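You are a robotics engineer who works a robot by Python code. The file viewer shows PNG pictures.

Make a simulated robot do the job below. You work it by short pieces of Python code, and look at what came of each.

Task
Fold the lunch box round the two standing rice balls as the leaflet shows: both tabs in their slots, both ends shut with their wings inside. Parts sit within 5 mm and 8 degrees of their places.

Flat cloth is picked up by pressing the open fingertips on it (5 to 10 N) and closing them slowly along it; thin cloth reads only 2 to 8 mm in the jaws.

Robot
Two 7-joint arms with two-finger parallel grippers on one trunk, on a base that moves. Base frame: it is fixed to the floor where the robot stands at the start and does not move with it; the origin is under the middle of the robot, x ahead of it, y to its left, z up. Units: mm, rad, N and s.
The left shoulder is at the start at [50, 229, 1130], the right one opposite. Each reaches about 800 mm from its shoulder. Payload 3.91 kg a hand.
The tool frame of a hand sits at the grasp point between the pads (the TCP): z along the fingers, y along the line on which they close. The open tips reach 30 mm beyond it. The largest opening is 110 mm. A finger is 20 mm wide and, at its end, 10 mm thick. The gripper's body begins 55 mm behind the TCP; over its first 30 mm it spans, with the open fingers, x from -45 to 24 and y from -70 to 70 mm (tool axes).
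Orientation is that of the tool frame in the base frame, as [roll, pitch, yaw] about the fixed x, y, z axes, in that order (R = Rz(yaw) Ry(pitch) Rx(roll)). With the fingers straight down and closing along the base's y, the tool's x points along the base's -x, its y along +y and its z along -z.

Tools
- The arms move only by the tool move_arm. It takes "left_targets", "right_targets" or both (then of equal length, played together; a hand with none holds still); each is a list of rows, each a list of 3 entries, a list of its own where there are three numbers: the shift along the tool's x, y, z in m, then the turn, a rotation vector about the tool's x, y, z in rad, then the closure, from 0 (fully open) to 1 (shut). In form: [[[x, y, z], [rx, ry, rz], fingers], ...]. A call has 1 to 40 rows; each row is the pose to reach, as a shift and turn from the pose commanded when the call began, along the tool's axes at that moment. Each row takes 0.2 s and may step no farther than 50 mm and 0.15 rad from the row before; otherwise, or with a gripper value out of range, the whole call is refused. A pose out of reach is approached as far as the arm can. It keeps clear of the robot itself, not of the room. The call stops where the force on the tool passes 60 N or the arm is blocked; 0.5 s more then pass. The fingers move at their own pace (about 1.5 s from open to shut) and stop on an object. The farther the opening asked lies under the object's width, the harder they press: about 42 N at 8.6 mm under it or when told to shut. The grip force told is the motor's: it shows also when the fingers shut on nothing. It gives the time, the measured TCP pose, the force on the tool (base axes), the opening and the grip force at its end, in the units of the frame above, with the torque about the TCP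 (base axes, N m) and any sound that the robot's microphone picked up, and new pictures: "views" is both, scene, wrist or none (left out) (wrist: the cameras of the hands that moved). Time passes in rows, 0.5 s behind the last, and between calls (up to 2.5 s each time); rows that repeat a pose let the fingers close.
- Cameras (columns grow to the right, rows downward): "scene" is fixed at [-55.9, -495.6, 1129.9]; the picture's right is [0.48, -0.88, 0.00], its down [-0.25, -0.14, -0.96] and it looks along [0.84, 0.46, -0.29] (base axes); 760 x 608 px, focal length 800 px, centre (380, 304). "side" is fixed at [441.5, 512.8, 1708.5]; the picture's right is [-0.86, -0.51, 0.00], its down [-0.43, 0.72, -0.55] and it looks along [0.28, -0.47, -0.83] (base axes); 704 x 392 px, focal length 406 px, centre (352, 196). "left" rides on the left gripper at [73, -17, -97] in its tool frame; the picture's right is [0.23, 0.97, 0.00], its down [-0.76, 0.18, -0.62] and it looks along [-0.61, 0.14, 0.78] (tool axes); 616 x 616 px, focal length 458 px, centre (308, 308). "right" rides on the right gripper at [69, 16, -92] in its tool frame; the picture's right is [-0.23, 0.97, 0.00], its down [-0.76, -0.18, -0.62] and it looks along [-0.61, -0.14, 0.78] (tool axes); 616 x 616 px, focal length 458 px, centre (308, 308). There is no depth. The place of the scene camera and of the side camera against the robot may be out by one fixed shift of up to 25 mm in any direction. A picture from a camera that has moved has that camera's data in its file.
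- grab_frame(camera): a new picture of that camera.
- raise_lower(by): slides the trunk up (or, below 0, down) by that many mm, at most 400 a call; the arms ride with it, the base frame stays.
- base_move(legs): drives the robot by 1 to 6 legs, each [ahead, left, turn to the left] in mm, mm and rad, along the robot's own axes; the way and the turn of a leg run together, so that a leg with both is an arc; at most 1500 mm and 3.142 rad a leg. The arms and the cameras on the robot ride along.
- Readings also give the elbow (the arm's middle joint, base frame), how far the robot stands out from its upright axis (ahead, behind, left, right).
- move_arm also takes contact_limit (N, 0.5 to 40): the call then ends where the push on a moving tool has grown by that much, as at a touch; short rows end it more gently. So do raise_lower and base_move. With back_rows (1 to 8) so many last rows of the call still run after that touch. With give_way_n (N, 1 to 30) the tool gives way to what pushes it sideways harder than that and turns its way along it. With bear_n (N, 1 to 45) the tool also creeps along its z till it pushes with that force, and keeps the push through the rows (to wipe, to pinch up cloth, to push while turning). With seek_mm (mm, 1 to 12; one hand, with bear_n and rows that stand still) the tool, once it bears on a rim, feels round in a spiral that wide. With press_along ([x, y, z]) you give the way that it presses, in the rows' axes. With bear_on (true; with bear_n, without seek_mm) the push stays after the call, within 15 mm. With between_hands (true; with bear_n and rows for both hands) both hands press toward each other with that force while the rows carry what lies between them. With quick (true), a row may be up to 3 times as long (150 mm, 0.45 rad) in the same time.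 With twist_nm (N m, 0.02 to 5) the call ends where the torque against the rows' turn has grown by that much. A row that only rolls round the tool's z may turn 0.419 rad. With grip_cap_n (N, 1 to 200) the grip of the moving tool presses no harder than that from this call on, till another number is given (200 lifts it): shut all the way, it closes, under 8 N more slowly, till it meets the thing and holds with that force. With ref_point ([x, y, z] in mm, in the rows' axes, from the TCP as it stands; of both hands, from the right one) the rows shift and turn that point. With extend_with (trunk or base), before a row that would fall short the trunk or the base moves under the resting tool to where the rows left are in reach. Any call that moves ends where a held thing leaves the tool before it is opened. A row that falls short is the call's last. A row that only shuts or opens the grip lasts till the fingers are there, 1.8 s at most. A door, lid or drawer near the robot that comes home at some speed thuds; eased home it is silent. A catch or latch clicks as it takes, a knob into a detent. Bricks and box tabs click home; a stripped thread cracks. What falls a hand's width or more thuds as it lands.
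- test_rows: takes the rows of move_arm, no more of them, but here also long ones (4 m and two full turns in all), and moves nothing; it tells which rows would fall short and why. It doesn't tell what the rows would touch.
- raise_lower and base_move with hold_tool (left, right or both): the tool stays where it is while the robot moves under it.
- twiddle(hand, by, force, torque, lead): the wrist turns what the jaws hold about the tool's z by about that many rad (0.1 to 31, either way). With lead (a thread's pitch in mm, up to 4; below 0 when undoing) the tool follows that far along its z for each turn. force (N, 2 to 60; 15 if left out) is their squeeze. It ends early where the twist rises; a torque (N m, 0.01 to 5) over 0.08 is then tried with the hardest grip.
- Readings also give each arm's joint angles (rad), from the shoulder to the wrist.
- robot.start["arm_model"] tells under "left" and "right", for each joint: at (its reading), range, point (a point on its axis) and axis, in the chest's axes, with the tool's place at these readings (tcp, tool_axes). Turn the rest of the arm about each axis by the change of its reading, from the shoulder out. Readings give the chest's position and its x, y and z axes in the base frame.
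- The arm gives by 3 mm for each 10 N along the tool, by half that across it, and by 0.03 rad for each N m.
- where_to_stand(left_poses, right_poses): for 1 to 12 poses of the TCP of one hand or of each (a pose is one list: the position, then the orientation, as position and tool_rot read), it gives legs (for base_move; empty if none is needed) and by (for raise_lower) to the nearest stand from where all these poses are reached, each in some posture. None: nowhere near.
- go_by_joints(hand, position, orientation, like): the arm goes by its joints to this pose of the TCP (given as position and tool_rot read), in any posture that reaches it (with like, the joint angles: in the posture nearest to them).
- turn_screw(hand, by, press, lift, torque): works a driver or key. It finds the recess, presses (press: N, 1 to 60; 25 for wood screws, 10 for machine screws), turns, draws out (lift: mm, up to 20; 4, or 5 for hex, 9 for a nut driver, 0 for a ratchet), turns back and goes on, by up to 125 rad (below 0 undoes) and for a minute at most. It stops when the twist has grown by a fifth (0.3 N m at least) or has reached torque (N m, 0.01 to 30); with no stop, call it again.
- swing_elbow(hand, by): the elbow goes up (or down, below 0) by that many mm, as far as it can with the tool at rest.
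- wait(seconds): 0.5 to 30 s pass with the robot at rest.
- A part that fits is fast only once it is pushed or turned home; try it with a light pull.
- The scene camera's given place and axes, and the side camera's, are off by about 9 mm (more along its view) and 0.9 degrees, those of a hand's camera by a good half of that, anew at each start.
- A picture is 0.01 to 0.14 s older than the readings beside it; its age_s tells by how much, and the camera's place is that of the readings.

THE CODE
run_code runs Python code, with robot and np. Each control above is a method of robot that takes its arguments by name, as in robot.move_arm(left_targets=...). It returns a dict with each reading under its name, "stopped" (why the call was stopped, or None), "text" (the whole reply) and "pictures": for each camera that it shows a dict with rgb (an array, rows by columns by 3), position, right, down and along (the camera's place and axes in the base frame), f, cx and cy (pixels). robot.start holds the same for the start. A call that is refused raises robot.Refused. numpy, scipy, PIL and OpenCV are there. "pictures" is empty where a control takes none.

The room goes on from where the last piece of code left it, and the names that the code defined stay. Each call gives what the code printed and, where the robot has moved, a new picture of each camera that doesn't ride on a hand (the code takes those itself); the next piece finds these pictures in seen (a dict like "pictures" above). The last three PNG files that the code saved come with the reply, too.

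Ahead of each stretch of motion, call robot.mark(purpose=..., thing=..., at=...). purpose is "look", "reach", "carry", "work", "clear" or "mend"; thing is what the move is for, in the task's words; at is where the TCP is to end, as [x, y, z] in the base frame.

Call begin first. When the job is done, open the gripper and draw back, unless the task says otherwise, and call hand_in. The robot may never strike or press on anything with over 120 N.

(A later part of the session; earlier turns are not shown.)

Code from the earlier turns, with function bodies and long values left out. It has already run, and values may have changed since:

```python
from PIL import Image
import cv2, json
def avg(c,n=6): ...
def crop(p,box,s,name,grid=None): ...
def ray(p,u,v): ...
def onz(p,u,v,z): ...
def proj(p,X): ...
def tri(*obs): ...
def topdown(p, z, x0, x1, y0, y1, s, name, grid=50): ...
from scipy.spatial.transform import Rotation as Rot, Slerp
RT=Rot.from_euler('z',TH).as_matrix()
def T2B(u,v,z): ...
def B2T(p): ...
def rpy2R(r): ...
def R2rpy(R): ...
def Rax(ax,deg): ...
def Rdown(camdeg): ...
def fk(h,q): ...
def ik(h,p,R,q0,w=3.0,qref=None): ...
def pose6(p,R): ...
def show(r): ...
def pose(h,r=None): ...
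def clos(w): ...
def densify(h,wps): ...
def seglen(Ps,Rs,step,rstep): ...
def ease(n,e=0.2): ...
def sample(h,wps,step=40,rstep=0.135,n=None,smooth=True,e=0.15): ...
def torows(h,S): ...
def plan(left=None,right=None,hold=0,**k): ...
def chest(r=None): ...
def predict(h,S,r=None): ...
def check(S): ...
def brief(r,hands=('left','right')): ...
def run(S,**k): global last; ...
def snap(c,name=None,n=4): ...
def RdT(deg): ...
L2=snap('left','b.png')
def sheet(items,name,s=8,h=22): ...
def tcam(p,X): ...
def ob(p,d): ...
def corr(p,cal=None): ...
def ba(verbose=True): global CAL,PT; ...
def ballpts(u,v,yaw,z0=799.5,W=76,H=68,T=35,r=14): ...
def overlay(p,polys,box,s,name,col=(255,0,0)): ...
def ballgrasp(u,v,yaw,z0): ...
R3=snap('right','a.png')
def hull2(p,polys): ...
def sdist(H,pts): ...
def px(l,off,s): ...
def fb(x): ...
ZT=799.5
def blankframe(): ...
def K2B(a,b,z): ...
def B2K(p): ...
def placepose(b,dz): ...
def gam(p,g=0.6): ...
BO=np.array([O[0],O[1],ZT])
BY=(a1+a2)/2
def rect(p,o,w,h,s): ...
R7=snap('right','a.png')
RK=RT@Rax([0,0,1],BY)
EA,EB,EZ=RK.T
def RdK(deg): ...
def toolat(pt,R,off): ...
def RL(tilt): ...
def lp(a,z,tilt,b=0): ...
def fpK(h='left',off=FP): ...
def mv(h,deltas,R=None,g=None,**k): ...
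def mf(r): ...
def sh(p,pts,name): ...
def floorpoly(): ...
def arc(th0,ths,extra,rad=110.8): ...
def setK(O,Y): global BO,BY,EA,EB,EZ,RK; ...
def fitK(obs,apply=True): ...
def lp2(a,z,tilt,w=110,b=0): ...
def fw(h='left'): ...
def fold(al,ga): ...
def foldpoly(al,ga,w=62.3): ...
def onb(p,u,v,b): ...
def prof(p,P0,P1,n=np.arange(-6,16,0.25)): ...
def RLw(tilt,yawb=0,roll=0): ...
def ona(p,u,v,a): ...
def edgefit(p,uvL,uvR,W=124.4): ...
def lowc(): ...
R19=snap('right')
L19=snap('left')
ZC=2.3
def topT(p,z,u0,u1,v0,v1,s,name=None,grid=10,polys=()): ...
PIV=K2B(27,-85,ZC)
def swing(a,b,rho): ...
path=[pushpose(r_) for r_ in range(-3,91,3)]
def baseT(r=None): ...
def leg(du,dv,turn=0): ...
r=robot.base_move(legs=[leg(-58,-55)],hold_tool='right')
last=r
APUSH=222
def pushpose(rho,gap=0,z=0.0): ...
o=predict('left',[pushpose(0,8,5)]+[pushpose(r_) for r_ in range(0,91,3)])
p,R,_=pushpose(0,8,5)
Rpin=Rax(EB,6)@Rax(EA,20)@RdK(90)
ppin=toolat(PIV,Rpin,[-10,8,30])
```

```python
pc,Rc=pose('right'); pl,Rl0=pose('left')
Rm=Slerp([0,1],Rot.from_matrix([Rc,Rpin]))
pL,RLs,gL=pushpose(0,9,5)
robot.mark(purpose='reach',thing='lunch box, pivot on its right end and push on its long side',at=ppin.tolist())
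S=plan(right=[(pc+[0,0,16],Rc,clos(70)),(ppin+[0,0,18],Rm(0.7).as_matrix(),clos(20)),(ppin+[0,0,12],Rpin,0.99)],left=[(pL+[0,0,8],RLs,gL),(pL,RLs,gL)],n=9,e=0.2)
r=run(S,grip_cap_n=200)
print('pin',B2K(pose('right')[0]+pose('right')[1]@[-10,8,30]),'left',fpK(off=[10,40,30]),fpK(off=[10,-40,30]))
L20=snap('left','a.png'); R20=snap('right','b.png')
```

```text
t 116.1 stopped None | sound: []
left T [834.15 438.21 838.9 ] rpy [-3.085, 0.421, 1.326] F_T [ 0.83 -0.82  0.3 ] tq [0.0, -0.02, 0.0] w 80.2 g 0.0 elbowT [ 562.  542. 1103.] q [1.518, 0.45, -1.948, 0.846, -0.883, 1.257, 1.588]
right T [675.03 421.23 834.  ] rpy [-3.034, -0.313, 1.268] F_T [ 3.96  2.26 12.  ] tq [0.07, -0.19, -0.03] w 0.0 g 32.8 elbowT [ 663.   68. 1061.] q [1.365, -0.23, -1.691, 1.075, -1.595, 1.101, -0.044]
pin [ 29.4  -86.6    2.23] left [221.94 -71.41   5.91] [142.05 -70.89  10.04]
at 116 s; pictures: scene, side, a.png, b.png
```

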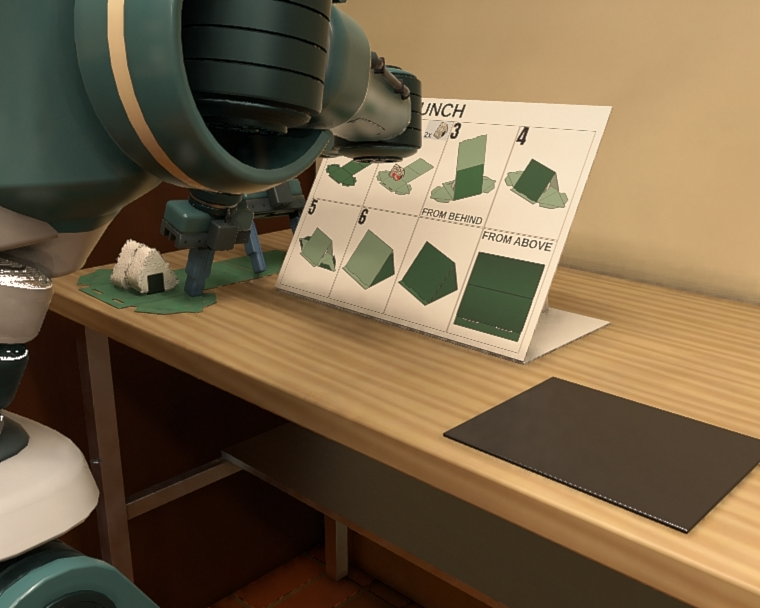

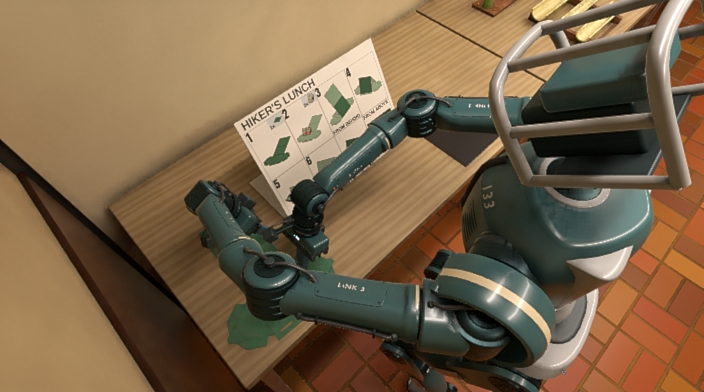

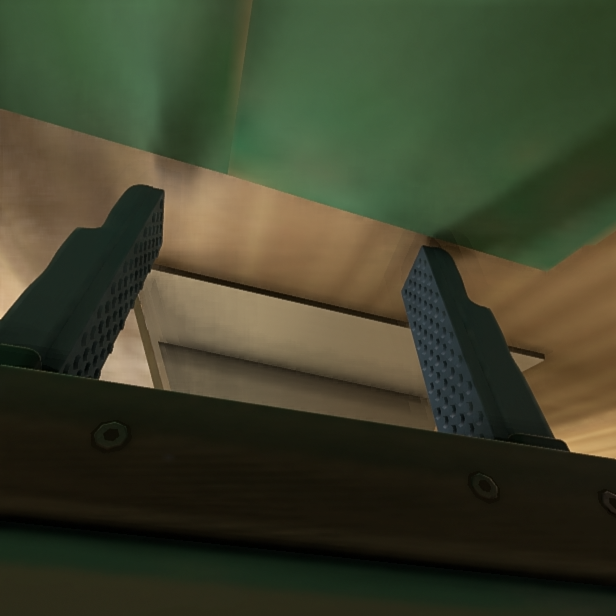

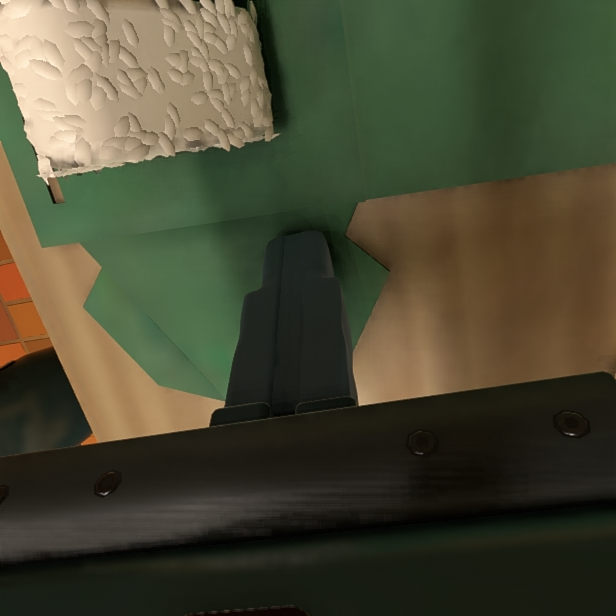

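```python
print(BO,BY)
fitK([(R20,'lipR',(42,247.5)),(R20,'nRb',(358.5,202)),(R20,'nRf',(79,243.5)),(L20,'BR',(547,270)),(L20,'ABR',(229,175.5))])
pc,Rc=pose('right')
r=mv('right',[(0,0,0)]*3,bear_n=9,press_along=(Rc.T@[0,0,-1]).tolist(),bear_on=True); print(mf(r))
pc,Rc=pose('right'); PIV=pc+Rc@[-10,7,30]; print(B2K(PIV),B2T(PIV),fpK(off=[10,40,30]))
overlay(gam(R20),floorpoly()+ballpts(*B2T(K2B(0,-21,0))[:2],BY,z0=ZT+ZC,W=61,H=59,T=31,r=14),(0,0,616,420),2,'a.png')
```

```text
[651.09 507.78 799.5 ] -0.4858064200736135
blank [644.42 511.24  -3.31] res 1.6
t 116.9 stopped None | sound: []
right T [673.8  420.81 834.4 ] rpy [-3.032, -0.311, 1.268] F_T [3.39 3.25 9.6 ] tq [0.06, -0.17, -0.04] w 0.0 g 32.3 elbowT [ 663.   68. 1061.] q [1.367, -0.23, -1.691, 1.077, -1.595, 1.105, -0.042]
{'left': array([-0.04,  0.06,  0.16]), 'right': array([ 3.87,  3.42, 10.41])}
[ 38.23 -88.71   2.72] [677.46 420.47 802.22] [232.12 -62.92   5.81]
at 117 s; pictures: scene, side, a.png
```

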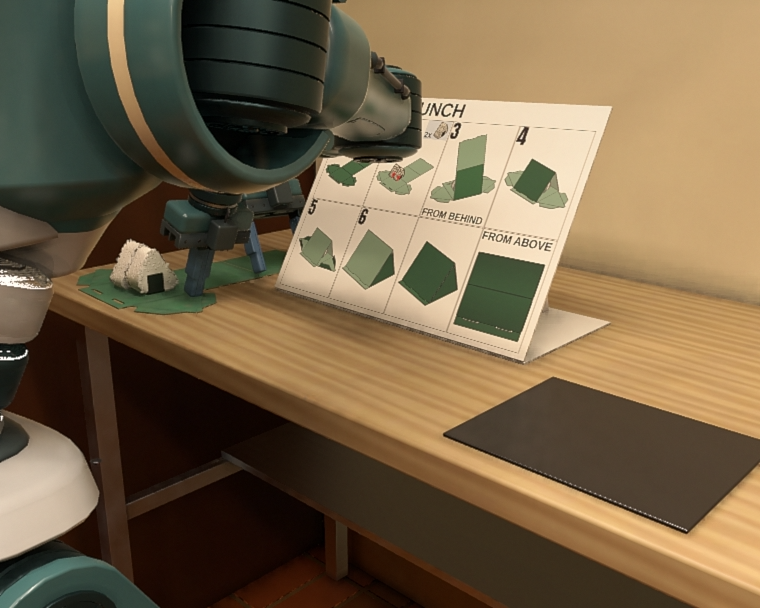

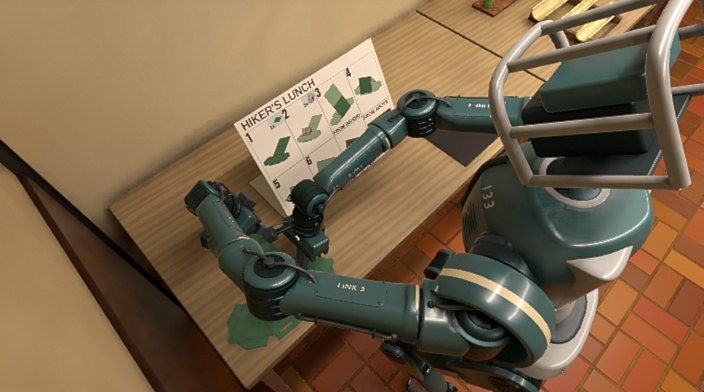

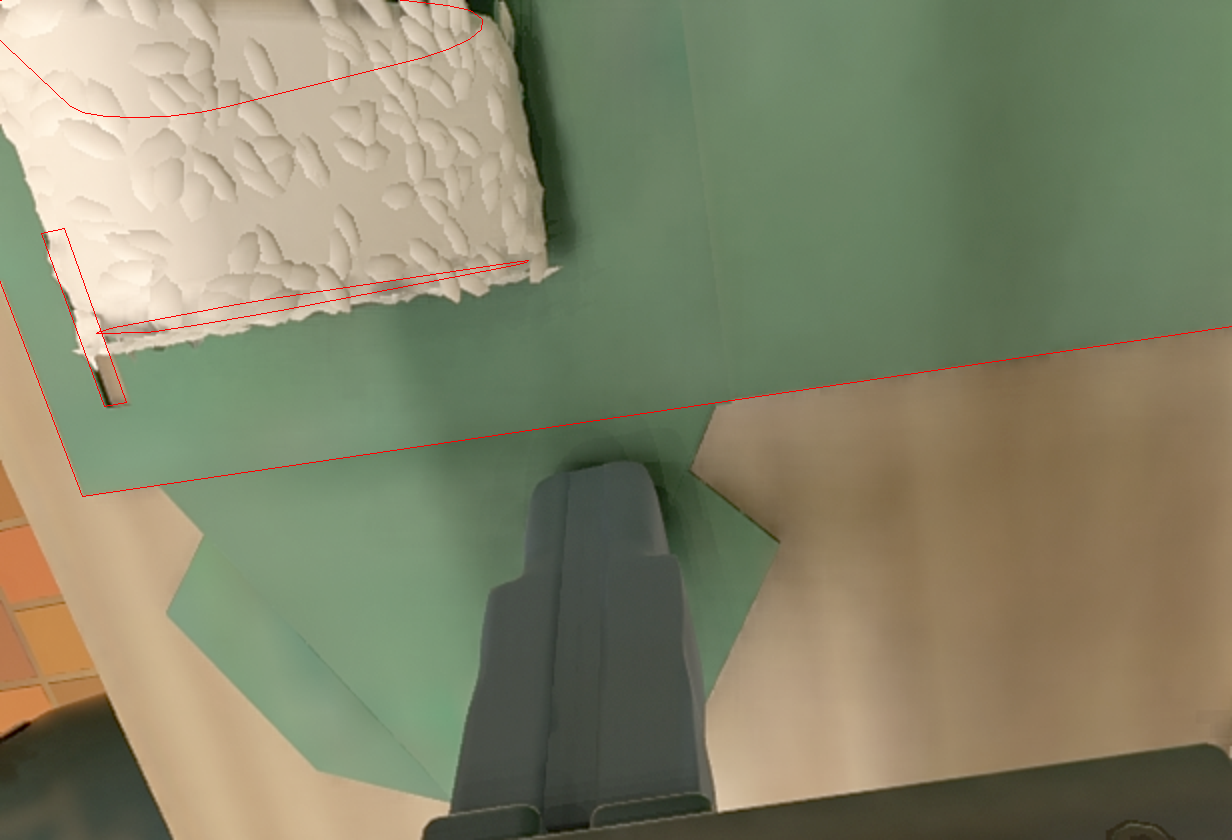

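```python
APUSH=230
def pushpose(rho,gap=0,z=0.0):
    lean=20*max(0,1-max(rho,0)/40.)+4; yaw=max(rho,0)*0.4+2.8*max(0,1-max(rho,0)/20)
    R=Rax([0,0,1],yaw)@RLw(2.8,0,-lean); pt=swing(APUSH,-62.5-gap,rho); pt[2]=800.7+z
    return toolat(pt,R,[10,40,30]),R,clos(80)
robot.mark(purpose='carry',thing='lunch box, swing it round',at=pushpose(93)[0].tolist())
r=run({'left':[pushpose(0,5,5),pushpose(0,7,3),pushpose(0,7,1.2)]}); print(fpK(off=[10,40,30]))
S=[pushpose(0,6,0),pushpose(0,4,0),pushpose(0,1.5,0)]+[pushpose(x) for x in 46*ease(18,0.3)]
r=run({'left':S},bear_n=2.5,press_along=(pose('left')[1].T@[0,0,-1]).tolist()); print(B2T(pose('left')[0]+pose('left')[1]@[10,40,30]),B2T(swing(APUSH,-62.5,46)))
L21=snap('left','a.png'); R21=snap('right','b.png')
```

```text
t 118.0 stopped None | sound: []
left T [832.41 431.77 833.  ] rpy [-3.093, 0.414, 1.333] F_T [ 0.34 -0.12  0.1 ] tq [-0.04, 0.02, -0.04] w 80.2 g 0.0 elbowT [ 556.  544. 1104.] q [1.522, 0.459, -1.955, 0.89, -0.895, 1.222, 1.621]
[230.92 -69.33   0.27]
t 122.6 stopped None | sound: []
left T [766.57 552.53 833.3 ] rpy [-3.095, 0.078, 1.583] F_T [ 0.89 -1.84  0.9 ] tq [-0.06, -0.13, -0.16] w 80.3 g 0.2 elbowT [ 501.  612. 1147.] q [1.707, 0.724, -2.183, 1.241, -1.182, 1.129, 2.007]
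[801.82 569.87 800.79] [800.66 569.75 801.8 ]
at 123 s; pictures: scene, side, a.png, b.png
```

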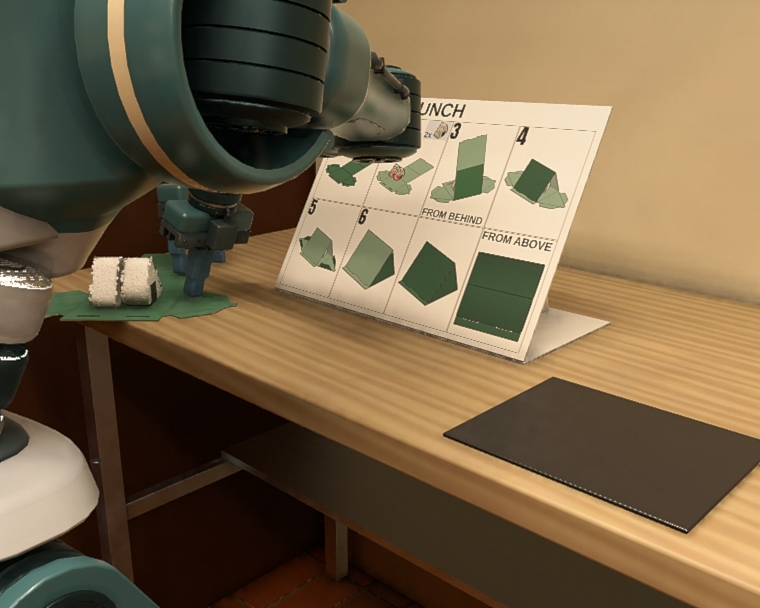

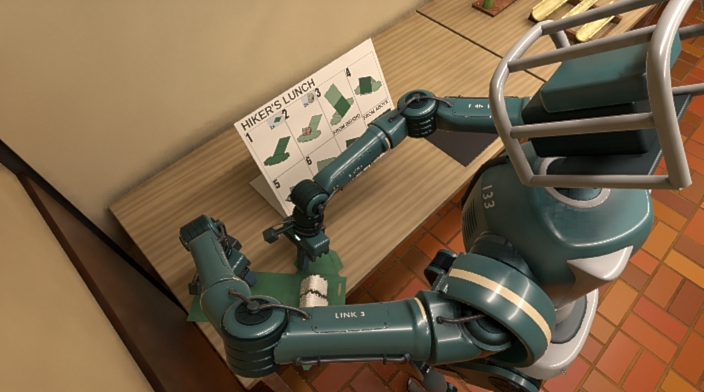

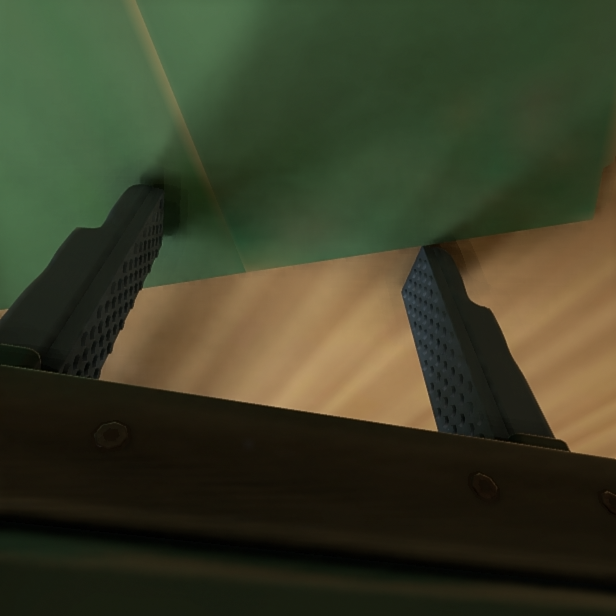

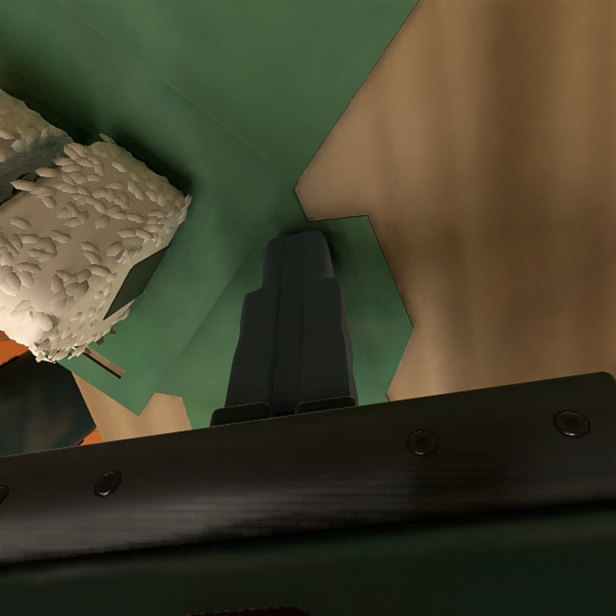

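```python
x=fitK([(R21,'lipR',(138.5,415.5)),(R21,'nRb',(295,189.5)),(R21,'nRf',(155,393)),(L21,'BR',(592.5,219.5)),(L21,'ABR',(246,272))],apply=False); print('plan',B2T(swing(0,0,46)),BY+46)
end=89.8-BY+(BY+46-x[2])
if abs(x[2]-BY-46)<4:
    S=[pushpose(t) for t in 46+(end-46)*ease(18,0.3)]
    r=run({'left':S},bear_n=2.5,press_along=(pose('left')[1].T@[0,0,-1]).tolist())
L22=snap('left','a.png'); R22=snap('right','b.png')
```

```text
blank [589.07 465.21  41.7 ] res 1.0
plan [589.22 459.75 801.8 ] 42.686022990306
t 126.6 stopped None | sound: []
left T [620.28 585.04 832.2 ] rpy [-3.092, 0.061, 1.917] F_T [ 2.87 -0.7   3.2 ] tq [-0.01, -0.21, -0.17] w 80.6 g 0.4 elbowT [ 363.  672. 1154.] q [1.911, 1.216, -2.332, 1.82, -1.478, 1.096, 2.491]
at 127 s; pictures: scene, side, a.png, b.png
```

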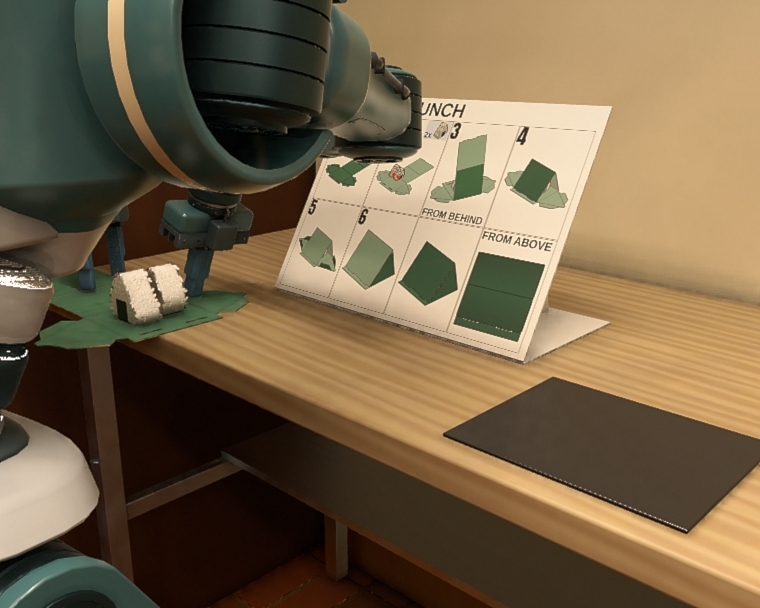

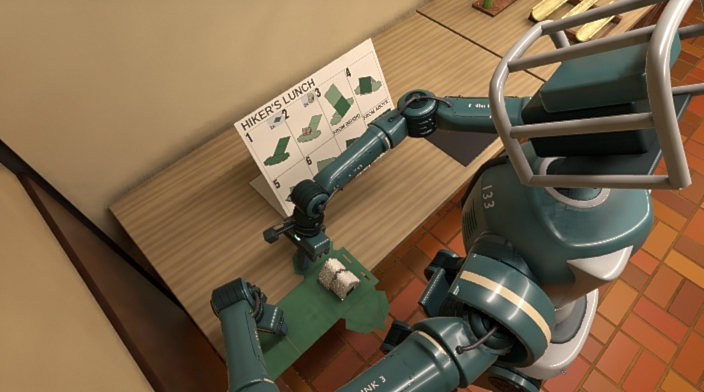

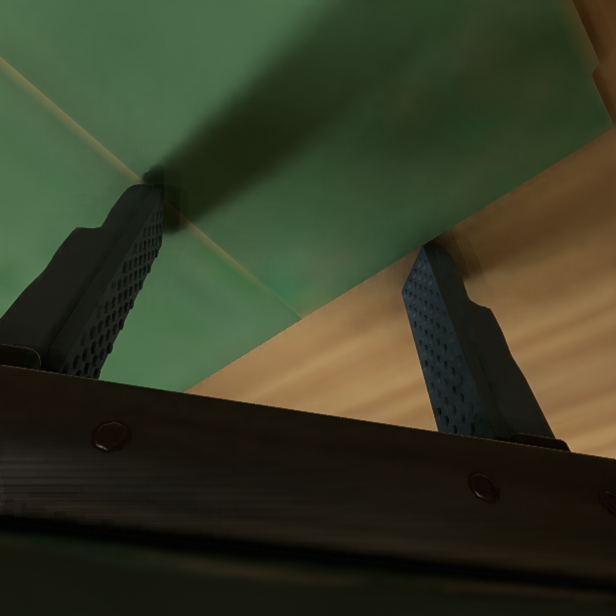

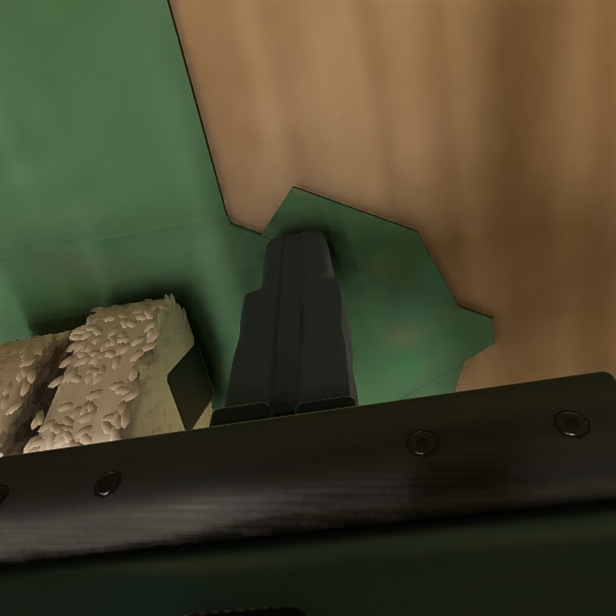

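```python
import inspect, time
setK([589,388],89.8)
x=fitK([(R22,'nRb',(229,222)),(R22,(61.7,-88.3),(293,187)),(R22,(39.6,-126.4),(417,231)),(R22,(4.9,-148),(494,318)),(R22,(-5,-148),(494,342)),(L22,'ABR',(302,319))])
S23=snap('scene','S23.png'); D23=snap('side'); L23=snap('left'); R23=snap('right')
overlay(S23,floorpoly()+foldpoly(0,0),(0,0,760,608),1.6,'a.png')
overlay(D23,floorpoly()+foldpoly(0,0),(0,0,704,392),2,'b.png')
Image.fromarray(np.hstack([L23['rgb'],R23['rgb']])).save('c.png')
```

```text
blank [580.06 395.06  88.72] res 1.3
at 127 s; pictures: a.png, b.png, c.png
```

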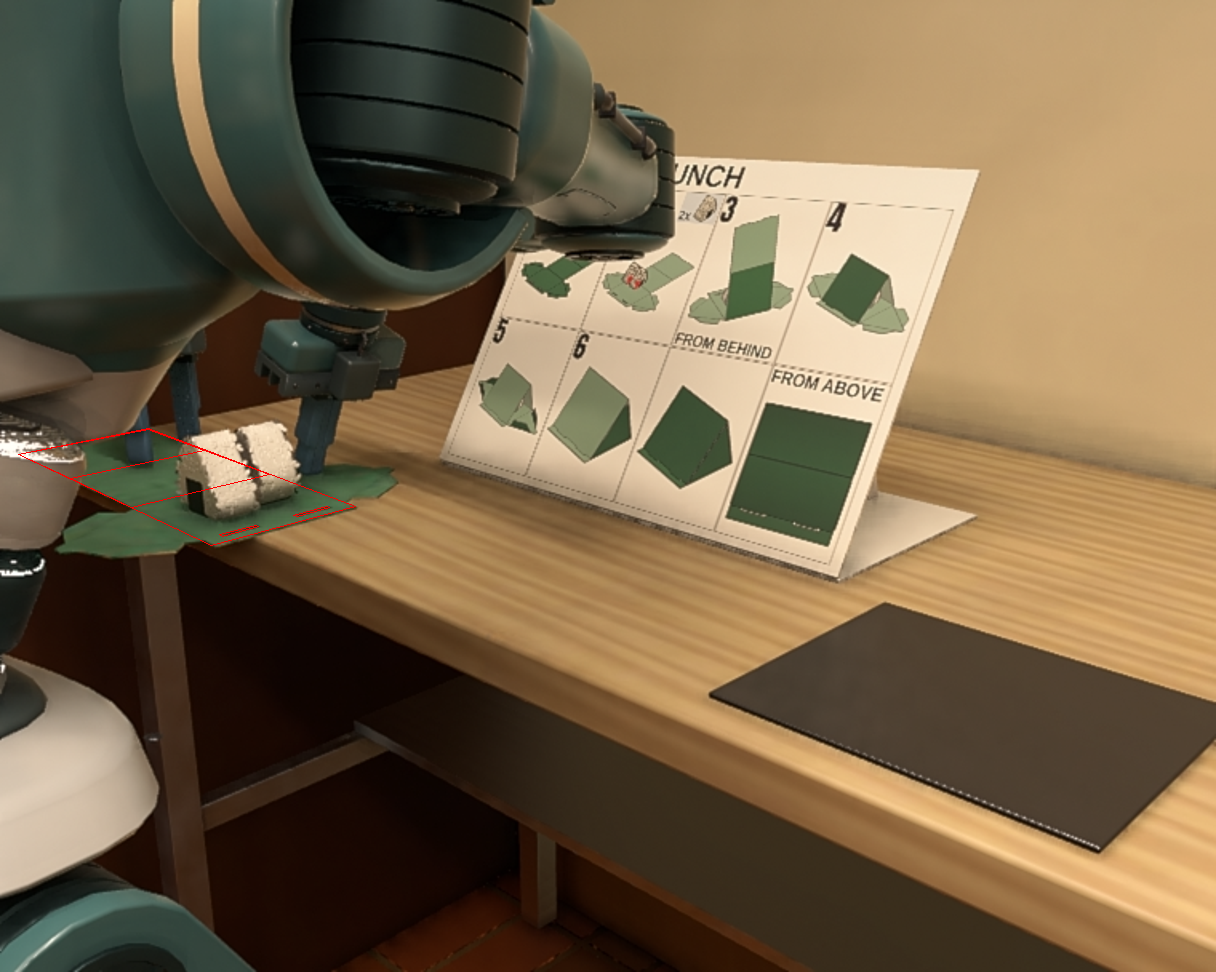

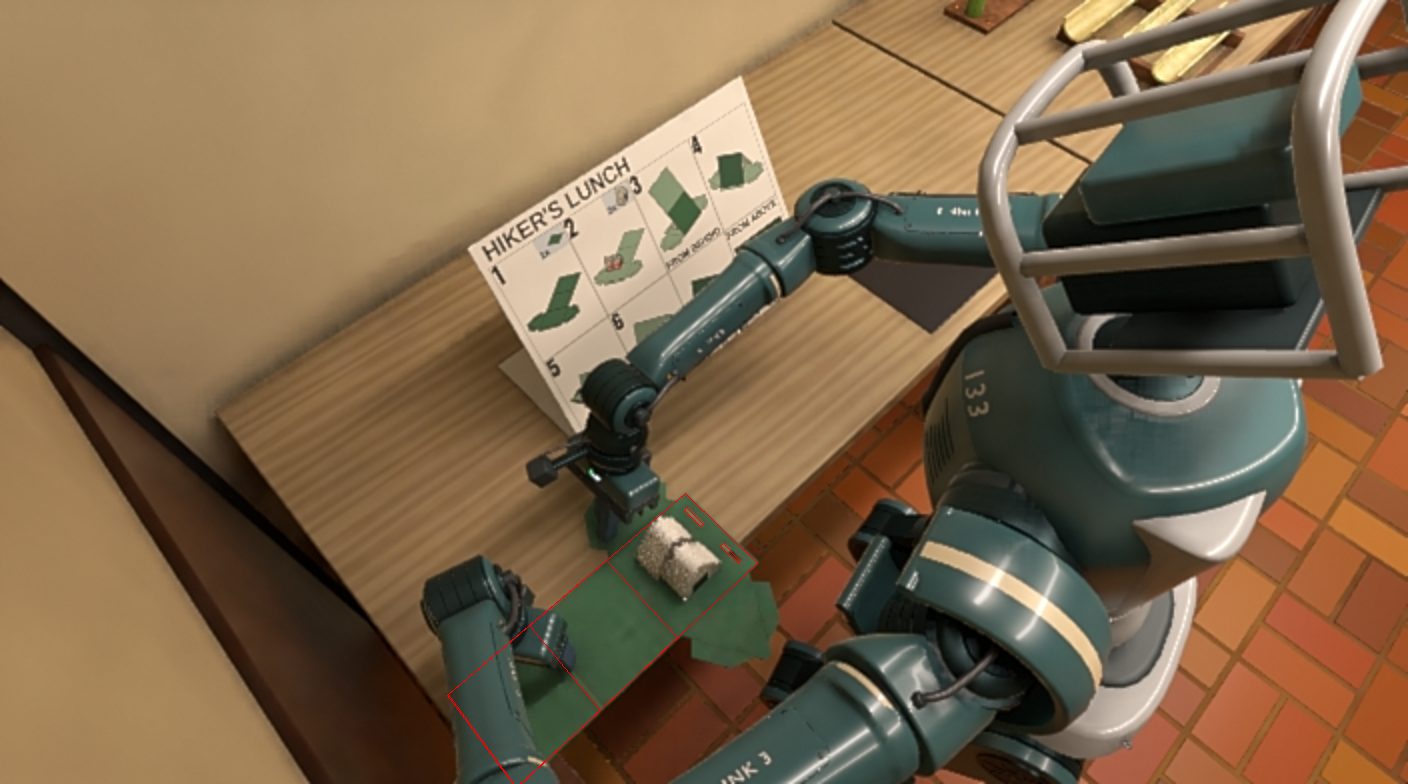

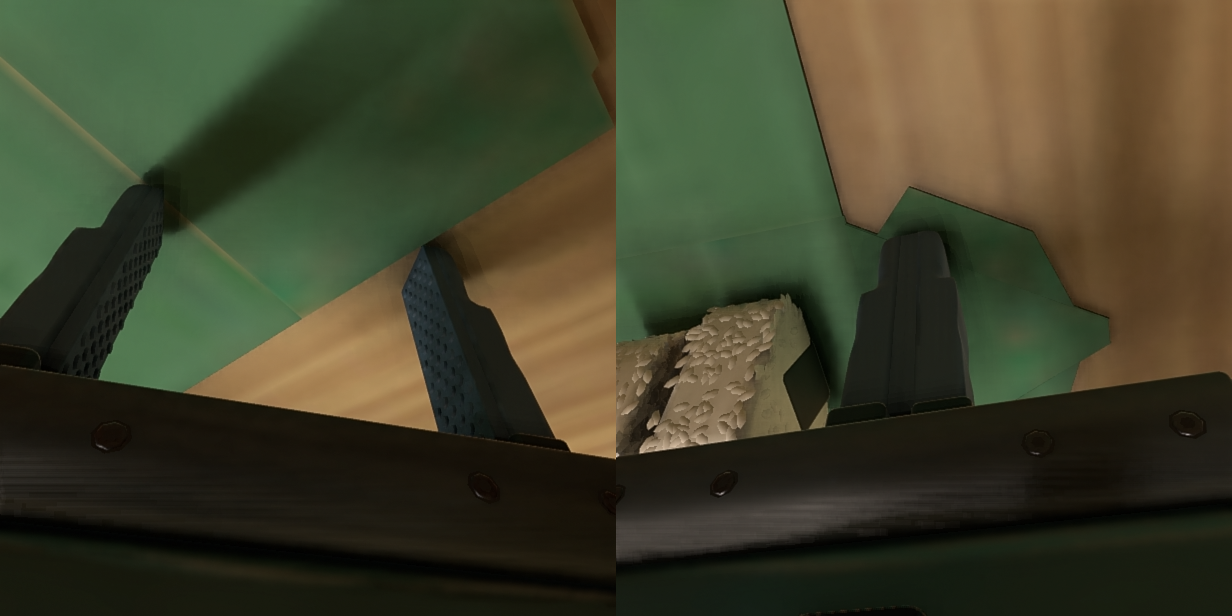

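```python
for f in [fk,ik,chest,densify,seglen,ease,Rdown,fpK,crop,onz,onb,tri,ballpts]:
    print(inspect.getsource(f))
am=robot.start['arm_model']
for h in am: 
    print(h)
    print(am[h])
print(last['text'])
print(chest(), baseT())
```

```text
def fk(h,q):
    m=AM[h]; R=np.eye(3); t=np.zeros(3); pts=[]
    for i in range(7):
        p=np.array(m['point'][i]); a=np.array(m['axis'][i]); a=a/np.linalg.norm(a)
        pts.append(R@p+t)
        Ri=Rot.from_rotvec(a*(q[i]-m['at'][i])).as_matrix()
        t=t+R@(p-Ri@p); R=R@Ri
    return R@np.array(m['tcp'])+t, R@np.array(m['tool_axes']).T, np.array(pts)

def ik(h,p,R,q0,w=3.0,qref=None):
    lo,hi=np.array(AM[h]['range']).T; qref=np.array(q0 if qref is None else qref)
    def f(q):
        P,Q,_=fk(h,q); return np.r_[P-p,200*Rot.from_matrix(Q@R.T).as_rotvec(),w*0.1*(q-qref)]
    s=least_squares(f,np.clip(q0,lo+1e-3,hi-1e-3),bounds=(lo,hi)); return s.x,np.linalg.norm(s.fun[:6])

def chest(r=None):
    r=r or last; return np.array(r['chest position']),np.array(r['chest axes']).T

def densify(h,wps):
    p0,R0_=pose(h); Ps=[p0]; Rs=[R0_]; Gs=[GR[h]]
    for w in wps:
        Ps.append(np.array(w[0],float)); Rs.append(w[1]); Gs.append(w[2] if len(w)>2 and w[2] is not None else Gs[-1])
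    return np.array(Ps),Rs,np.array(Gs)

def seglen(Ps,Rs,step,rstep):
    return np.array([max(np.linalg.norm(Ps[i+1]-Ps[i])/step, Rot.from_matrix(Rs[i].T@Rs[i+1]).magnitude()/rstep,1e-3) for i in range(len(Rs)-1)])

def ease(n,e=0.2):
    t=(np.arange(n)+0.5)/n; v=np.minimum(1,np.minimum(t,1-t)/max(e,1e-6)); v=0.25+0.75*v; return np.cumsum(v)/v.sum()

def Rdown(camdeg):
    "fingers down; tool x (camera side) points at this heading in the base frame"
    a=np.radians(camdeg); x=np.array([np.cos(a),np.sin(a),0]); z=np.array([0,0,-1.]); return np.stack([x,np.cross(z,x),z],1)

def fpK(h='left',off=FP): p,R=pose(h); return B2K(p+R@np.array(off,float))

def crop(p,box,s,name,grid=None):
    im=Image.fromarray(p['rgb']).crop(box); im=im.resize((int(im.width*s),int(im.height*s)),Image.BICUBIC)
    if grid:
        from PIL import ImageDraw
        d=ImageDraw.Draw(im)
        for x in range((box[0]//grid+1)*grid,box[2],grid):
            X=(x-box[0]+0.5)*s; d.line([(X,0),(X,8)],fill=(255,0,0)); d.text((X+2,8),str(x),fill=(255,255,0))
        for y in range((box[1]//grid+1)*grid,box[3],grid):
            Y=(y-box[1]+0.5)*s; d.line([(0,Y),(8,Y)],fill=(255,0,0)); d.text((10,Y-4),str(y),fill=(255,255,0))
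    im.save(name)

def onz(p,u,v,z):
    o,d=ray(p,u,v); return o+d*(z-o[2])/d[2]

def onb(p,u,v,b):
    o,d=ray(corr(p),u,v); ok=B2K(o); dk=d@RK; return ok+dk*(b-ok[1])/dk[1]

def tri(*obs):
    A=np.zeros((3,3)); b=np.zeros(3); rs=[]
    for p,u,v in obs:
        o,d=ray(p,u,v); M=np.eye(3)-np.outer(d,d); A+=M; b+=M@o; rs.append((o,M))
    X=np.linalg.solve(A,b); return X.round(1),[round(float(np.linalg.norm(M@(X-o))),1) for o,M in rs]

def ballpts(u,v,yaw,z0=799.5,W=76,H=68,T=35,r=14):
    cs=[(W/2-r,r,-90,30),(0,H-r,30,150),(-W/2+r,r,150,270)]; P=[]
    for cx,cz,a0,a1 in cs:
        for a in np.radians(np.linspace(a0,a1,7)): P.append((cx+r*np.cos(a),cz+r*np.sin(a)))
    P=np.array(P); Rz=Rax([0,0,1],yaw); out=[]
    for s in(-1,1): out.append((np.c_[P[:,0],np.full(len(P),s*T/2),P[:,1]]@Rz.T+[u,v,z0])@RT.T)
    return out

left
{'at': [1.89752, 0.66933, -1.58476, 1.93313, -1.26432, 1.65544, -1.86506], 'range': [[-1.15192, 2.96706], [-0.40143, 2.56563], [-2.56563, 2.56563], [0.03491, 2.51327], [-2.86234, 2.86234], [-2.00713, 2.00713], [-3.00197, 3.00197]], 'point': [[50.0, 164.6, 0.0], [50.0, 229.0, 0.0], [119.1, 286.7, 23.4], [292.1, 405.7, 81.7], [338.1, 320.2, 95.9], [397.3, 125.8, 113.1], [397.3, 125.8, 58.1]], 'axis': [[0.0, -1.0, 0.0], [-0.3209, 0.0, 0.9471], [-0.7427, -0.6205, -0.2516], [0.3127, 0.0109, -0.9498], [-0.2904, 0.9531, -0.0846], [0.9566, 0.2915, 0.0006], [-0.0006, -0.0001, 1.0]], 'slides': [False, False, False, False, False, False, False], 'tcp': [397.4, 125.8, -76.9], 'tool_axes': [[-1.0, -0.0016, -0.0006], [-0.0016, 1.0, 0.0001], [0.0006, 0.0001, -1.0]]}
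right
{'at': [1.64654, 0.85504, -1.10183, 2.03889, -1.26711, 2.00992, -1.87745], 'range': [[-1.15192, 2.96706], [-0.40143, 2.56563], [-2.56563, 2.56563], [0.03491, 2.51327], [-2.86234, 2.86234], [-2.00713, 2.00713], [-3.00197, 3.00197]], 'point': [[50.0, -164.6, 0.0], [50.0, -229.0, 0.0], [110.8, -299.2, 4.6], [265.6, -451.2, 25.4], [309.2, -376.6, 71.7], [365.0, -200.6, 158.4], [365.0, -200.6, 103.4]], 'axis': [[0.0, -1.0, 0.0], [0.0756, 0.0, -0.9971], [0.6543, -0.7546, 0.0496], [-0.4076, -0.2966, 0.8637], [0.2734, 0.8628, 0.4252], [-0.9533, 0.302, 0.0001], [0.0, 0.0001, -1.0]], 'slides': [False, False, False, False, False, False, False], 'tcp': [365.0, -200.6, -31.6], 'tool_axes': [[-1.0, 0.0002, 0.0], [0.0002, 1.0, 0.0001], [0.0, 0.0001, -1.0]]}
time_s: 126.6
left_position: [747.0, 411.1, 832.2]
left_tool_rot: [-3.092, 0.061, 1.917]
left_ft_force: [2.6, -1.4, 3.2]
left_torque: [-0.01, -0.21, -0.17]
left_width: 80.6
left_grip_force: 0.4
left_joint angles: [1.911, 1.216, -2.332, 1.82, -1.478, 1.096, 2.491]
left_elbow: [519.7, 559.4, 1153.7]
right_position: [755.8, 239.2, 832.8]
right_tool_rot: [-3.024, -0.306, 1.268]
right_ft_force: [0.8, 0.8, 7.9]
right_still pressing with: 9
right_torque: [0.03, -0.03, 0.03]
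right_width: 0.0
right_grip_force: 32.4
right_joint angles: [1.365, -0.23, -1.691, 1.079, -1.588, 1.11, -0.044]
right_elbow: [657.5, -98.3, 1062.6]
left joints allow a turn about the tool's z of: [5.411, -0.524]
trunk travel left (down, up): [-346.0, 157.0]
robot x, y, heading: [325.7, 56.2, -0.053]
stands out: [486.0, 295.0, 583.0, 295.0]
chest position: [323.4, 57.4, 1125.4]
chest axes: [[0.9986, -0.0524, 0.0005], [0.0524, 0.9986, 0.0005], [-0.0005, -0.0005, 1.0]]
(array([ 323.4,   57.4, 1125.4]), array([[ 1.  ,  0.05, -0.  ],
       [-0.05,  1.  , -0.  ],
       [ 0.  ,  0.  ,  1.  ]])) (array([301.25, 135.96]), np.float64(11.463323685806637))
at 127 s; pictures: none, as the robot has not moved
```

```python
def Kdir(v): return RK@np.array(v,float)
def RfromK(x,z):
    x=Kdir(x); z=Kdir(z); z/=np.linalg.norm(z); x=x-z*(x@z); x/=np.linalg.norm(x); return np.stack([x,np.cross(z,x),z],1)
SP=38.; BT=44.5
def pinch(al,ga,s=None,bt=None,dn=0.):
    s=SP if s is None else s; bt=BT if bt is None else bt
    Rg,E=fold(al,ga); f=np.radians(al+ga); d=np.array([np.cos(f),np.sin(f)]); n=np.array([-d[1],d[0]]); q=Rg+s*d+dn*n
    return K2B(q[0],bt+30,q[1]),RfromK([d[0],0,d[1]],[0,-1,0])
def rpress(a=-57,b=0,z=2.3,tau=45,back=0):
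    t=np.radians(tau); R=RfromK([np.cos(t),0,np.sin(t)],[np.sin(t),0,-np.cos(t)]); return toolat(K2B(a,b,z),R,[-9,0,29+back]),R
def wingpose(side,roll,off=8,along=20):
    # side +1: +a wing of the flap at +b
    h0=np.array([side*11.3,136.8,1.5]); h1=np.array([side*47.7,73.5,1.5]); d=(h1-h0)/np.linalg.norm(h1-h0); o=np.array([side*0.867,0.498,0])
    w=o*np.cos(np.radians(roll))+np.array([0,0,1])*np.sin(np.radians(roll))
    tip=h0+d*(23+along)+w*(off+10); R=RfromK(w,d); return toolat(K2B(*tip),R,[0,0,30]),R
def fake(u,v,hd,z=1125.4,ql=None,qr=None):
    C=Rax([0,0,1],hd-14.5); c=T2B(u,v,z)+C@np.array([-2.3,1.1,0])
    return {'chest position':c,'chest axes':C.T,'left_joint angles':ql if ql is not None else last['left_joint angles'],'right_joint angles':qr if qr is not None else last['right_joint angles']}
def interp(A,B,n):
    sl=Slerp([0,1],Rot.from_matrix([A[1],B[1]])); return [(A[0]+(B[0]-A[0])*t,sl(t).as_matrix(),0) for t in np.linspace(0,1,n+1)[1:]]
def tcp_of(h,r):
    c,C=chest(r); p,R,_=fk(h,np.array(r[h+'_joint angles'])); return c+C@p,C@R
np.set_printoptions(precision=2,suppress=True,linewidth=200)
for cand in [(50,230,35,1125),(100,200,35,1125),(80,160,40,1125),(80,200,30,1075),(60,160,35,1050),(100,150,45,1100)]:
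    r=fake(*cand); print('==',cand)
    A=tcp_of('left',r); P=pinch(0,0); pre=(P[0]+EB*50,P[1])
    S=interp(A,pre,16)+interp(pre,P,2)+[pinch(a,0)+(0,) for a in range(10,121,10)]+[pinch(120,g)+(0,) for g in range(10,131,10)]
    o=predict('left',S,r)
    print('L start',B2T(A[0]).round(),'max elbow v',round(max(x[0][1] for x in o)),'miss',round(max(x[1] for x in o),1))
    for i in (17,29,42): print('  ',o[i][0].round(),o[i][2])
    r['left_joint angles']=o[-1][2]
    A=tcp_of('right',r); S=interp(A,rpress(),12); o=predict('right',S,r); print('R start',B2T(A[0]).round(),o[-1][0].round(),o[-1][2],round(max(x[1] for x in o),1))
```

```text
== (50, 230, 35, 1125)
L start [164. 769. 831.] max elbow v 754 miss 26.5
   [ 26. 593. 860.] [ 0.44  0.31 -0.78  1.28 -2.86 -0.15  1.82]
   [ 30. 338. 843.] [-0.07 -0.4  -0.53  1.79 -2.86  0.4  -1.16]
   [ 21. 444. 821.] [ 0.12 -0.08 -0.7   1.61 -2.86  0.16 -3.  ]
R start [276. 639. 832.] [ 488.  -76. 1073.] [ 1.22  1.15 -1.66  1.81 -1.46  0.46 -0.48] 0.0
== (100, 200, 35, 1125)
L start [214. 739. 831.] max elbow v 721 miss 18.6
   [ 28. 587. 866.] [ 0.37  0.47 -0.77  1.42 -2.86 -0.17  1.88]
   [ 39. 316. 833.] [-0.16 -0.3  -0.52  1.99 -2.86  0.48 -1.11]
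   [ 19. 423. 815.] [-0.01  0.03 -0.65  1.81 -2.86  0.2  -3.  ]
R start [326. 609. 832.] [ 548.  -88. 1075.] [ 1.28  1.09 -1.76  1.95 -1.86  0.42 -0.02] 0.0
== (80, 160, 40, 1125)
L start [146. 706. 831.] max elbow v 671 miss 2.5
   [ 38. 562. 894.] [ 0.62  0.4  -0.99  1.14 -2.86 -0.29  2.03]
   [ 37. 343. 823.] [ 0.07 -0.17 -0.58  1.86 -2.86  0.46 -0.88]
   [ 18. 386. 819.] [ 0.11 -0.01 -0.67  1.68 -2.86  0.21 -3.  ]
R start [270. 587. 832.] [ 551.  -88. 1075.] [ 1.28  1.09 -1.75  1.88 -1.85  0.42  0.01] 0.0
== (80, 200, 30, 1075)
L start [240. 727. 781.] max elbow v 731 miss 24.4
   [ 20. 601. 821.] [ 0.32  0.53 -0.63  1.59 -2.86 -0.01  1.9 ]
   [ 58. 305. 793.] [-0.12 -0.4  -0.42  2.07 -2.86  0.62 -1.17]
   [ 31. 424. 765.] [ 0.02 -0.   -0.55  1.93 -2.86  0.37 -3.  ]
R start [341. 588. 782.] [ 516.  -98. 1028.] [ 1.32  0.99 -1.62  1.87 -1.64  0.59 -0.2 ] 0.0
== (60, 160, 35, 1050)
L start [174. 699. 756.] max elbow v 682 miss 10.0
   [ 22. 591. 832.] [ 0.61  0.53 -0.86  1.41 -2.86 -0.06  2.08]
   [ 76. 295. 770.] [ 0.09 -0.4  -0.4   1.98 -2.86  0.73 -1.07]
   [ 37. 388. 748.] [ 0.15 -0.06 -0.55  1.86 -2.86  0.45 -3.  ]
R start [286. 569. 757.] [ 521. -102. 1012.] [ 1.36  1.   -1.58  1.83 -1.61  0.64 -0.16] 0.0
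== (100, 150, 45, 1100)
L start [118. 700. 806.] max elbow v 645 miss 0.0
   [ 35. 560. 883.] [ 0.7   0.4  -1.08  1.18 -2.86 -0.27  2.1 ]
   [ 48. 345. 799.] [ 0.12 -0.14 -0.65  1.91 -2.86  0.54 -0.8 ]
   [ 22. 377. 795.] [ 0.14 -0.   -0.73  1.76 -2.86  0.3  -2.97]
R start [252. 592. 807.] [ 581.  -93. 1065.] [ 1.32  1.22 -1.75  2.04 -2.02  0.47  0.23] 0.0
at 127 s; pictures: none, as the robot has not moved
```

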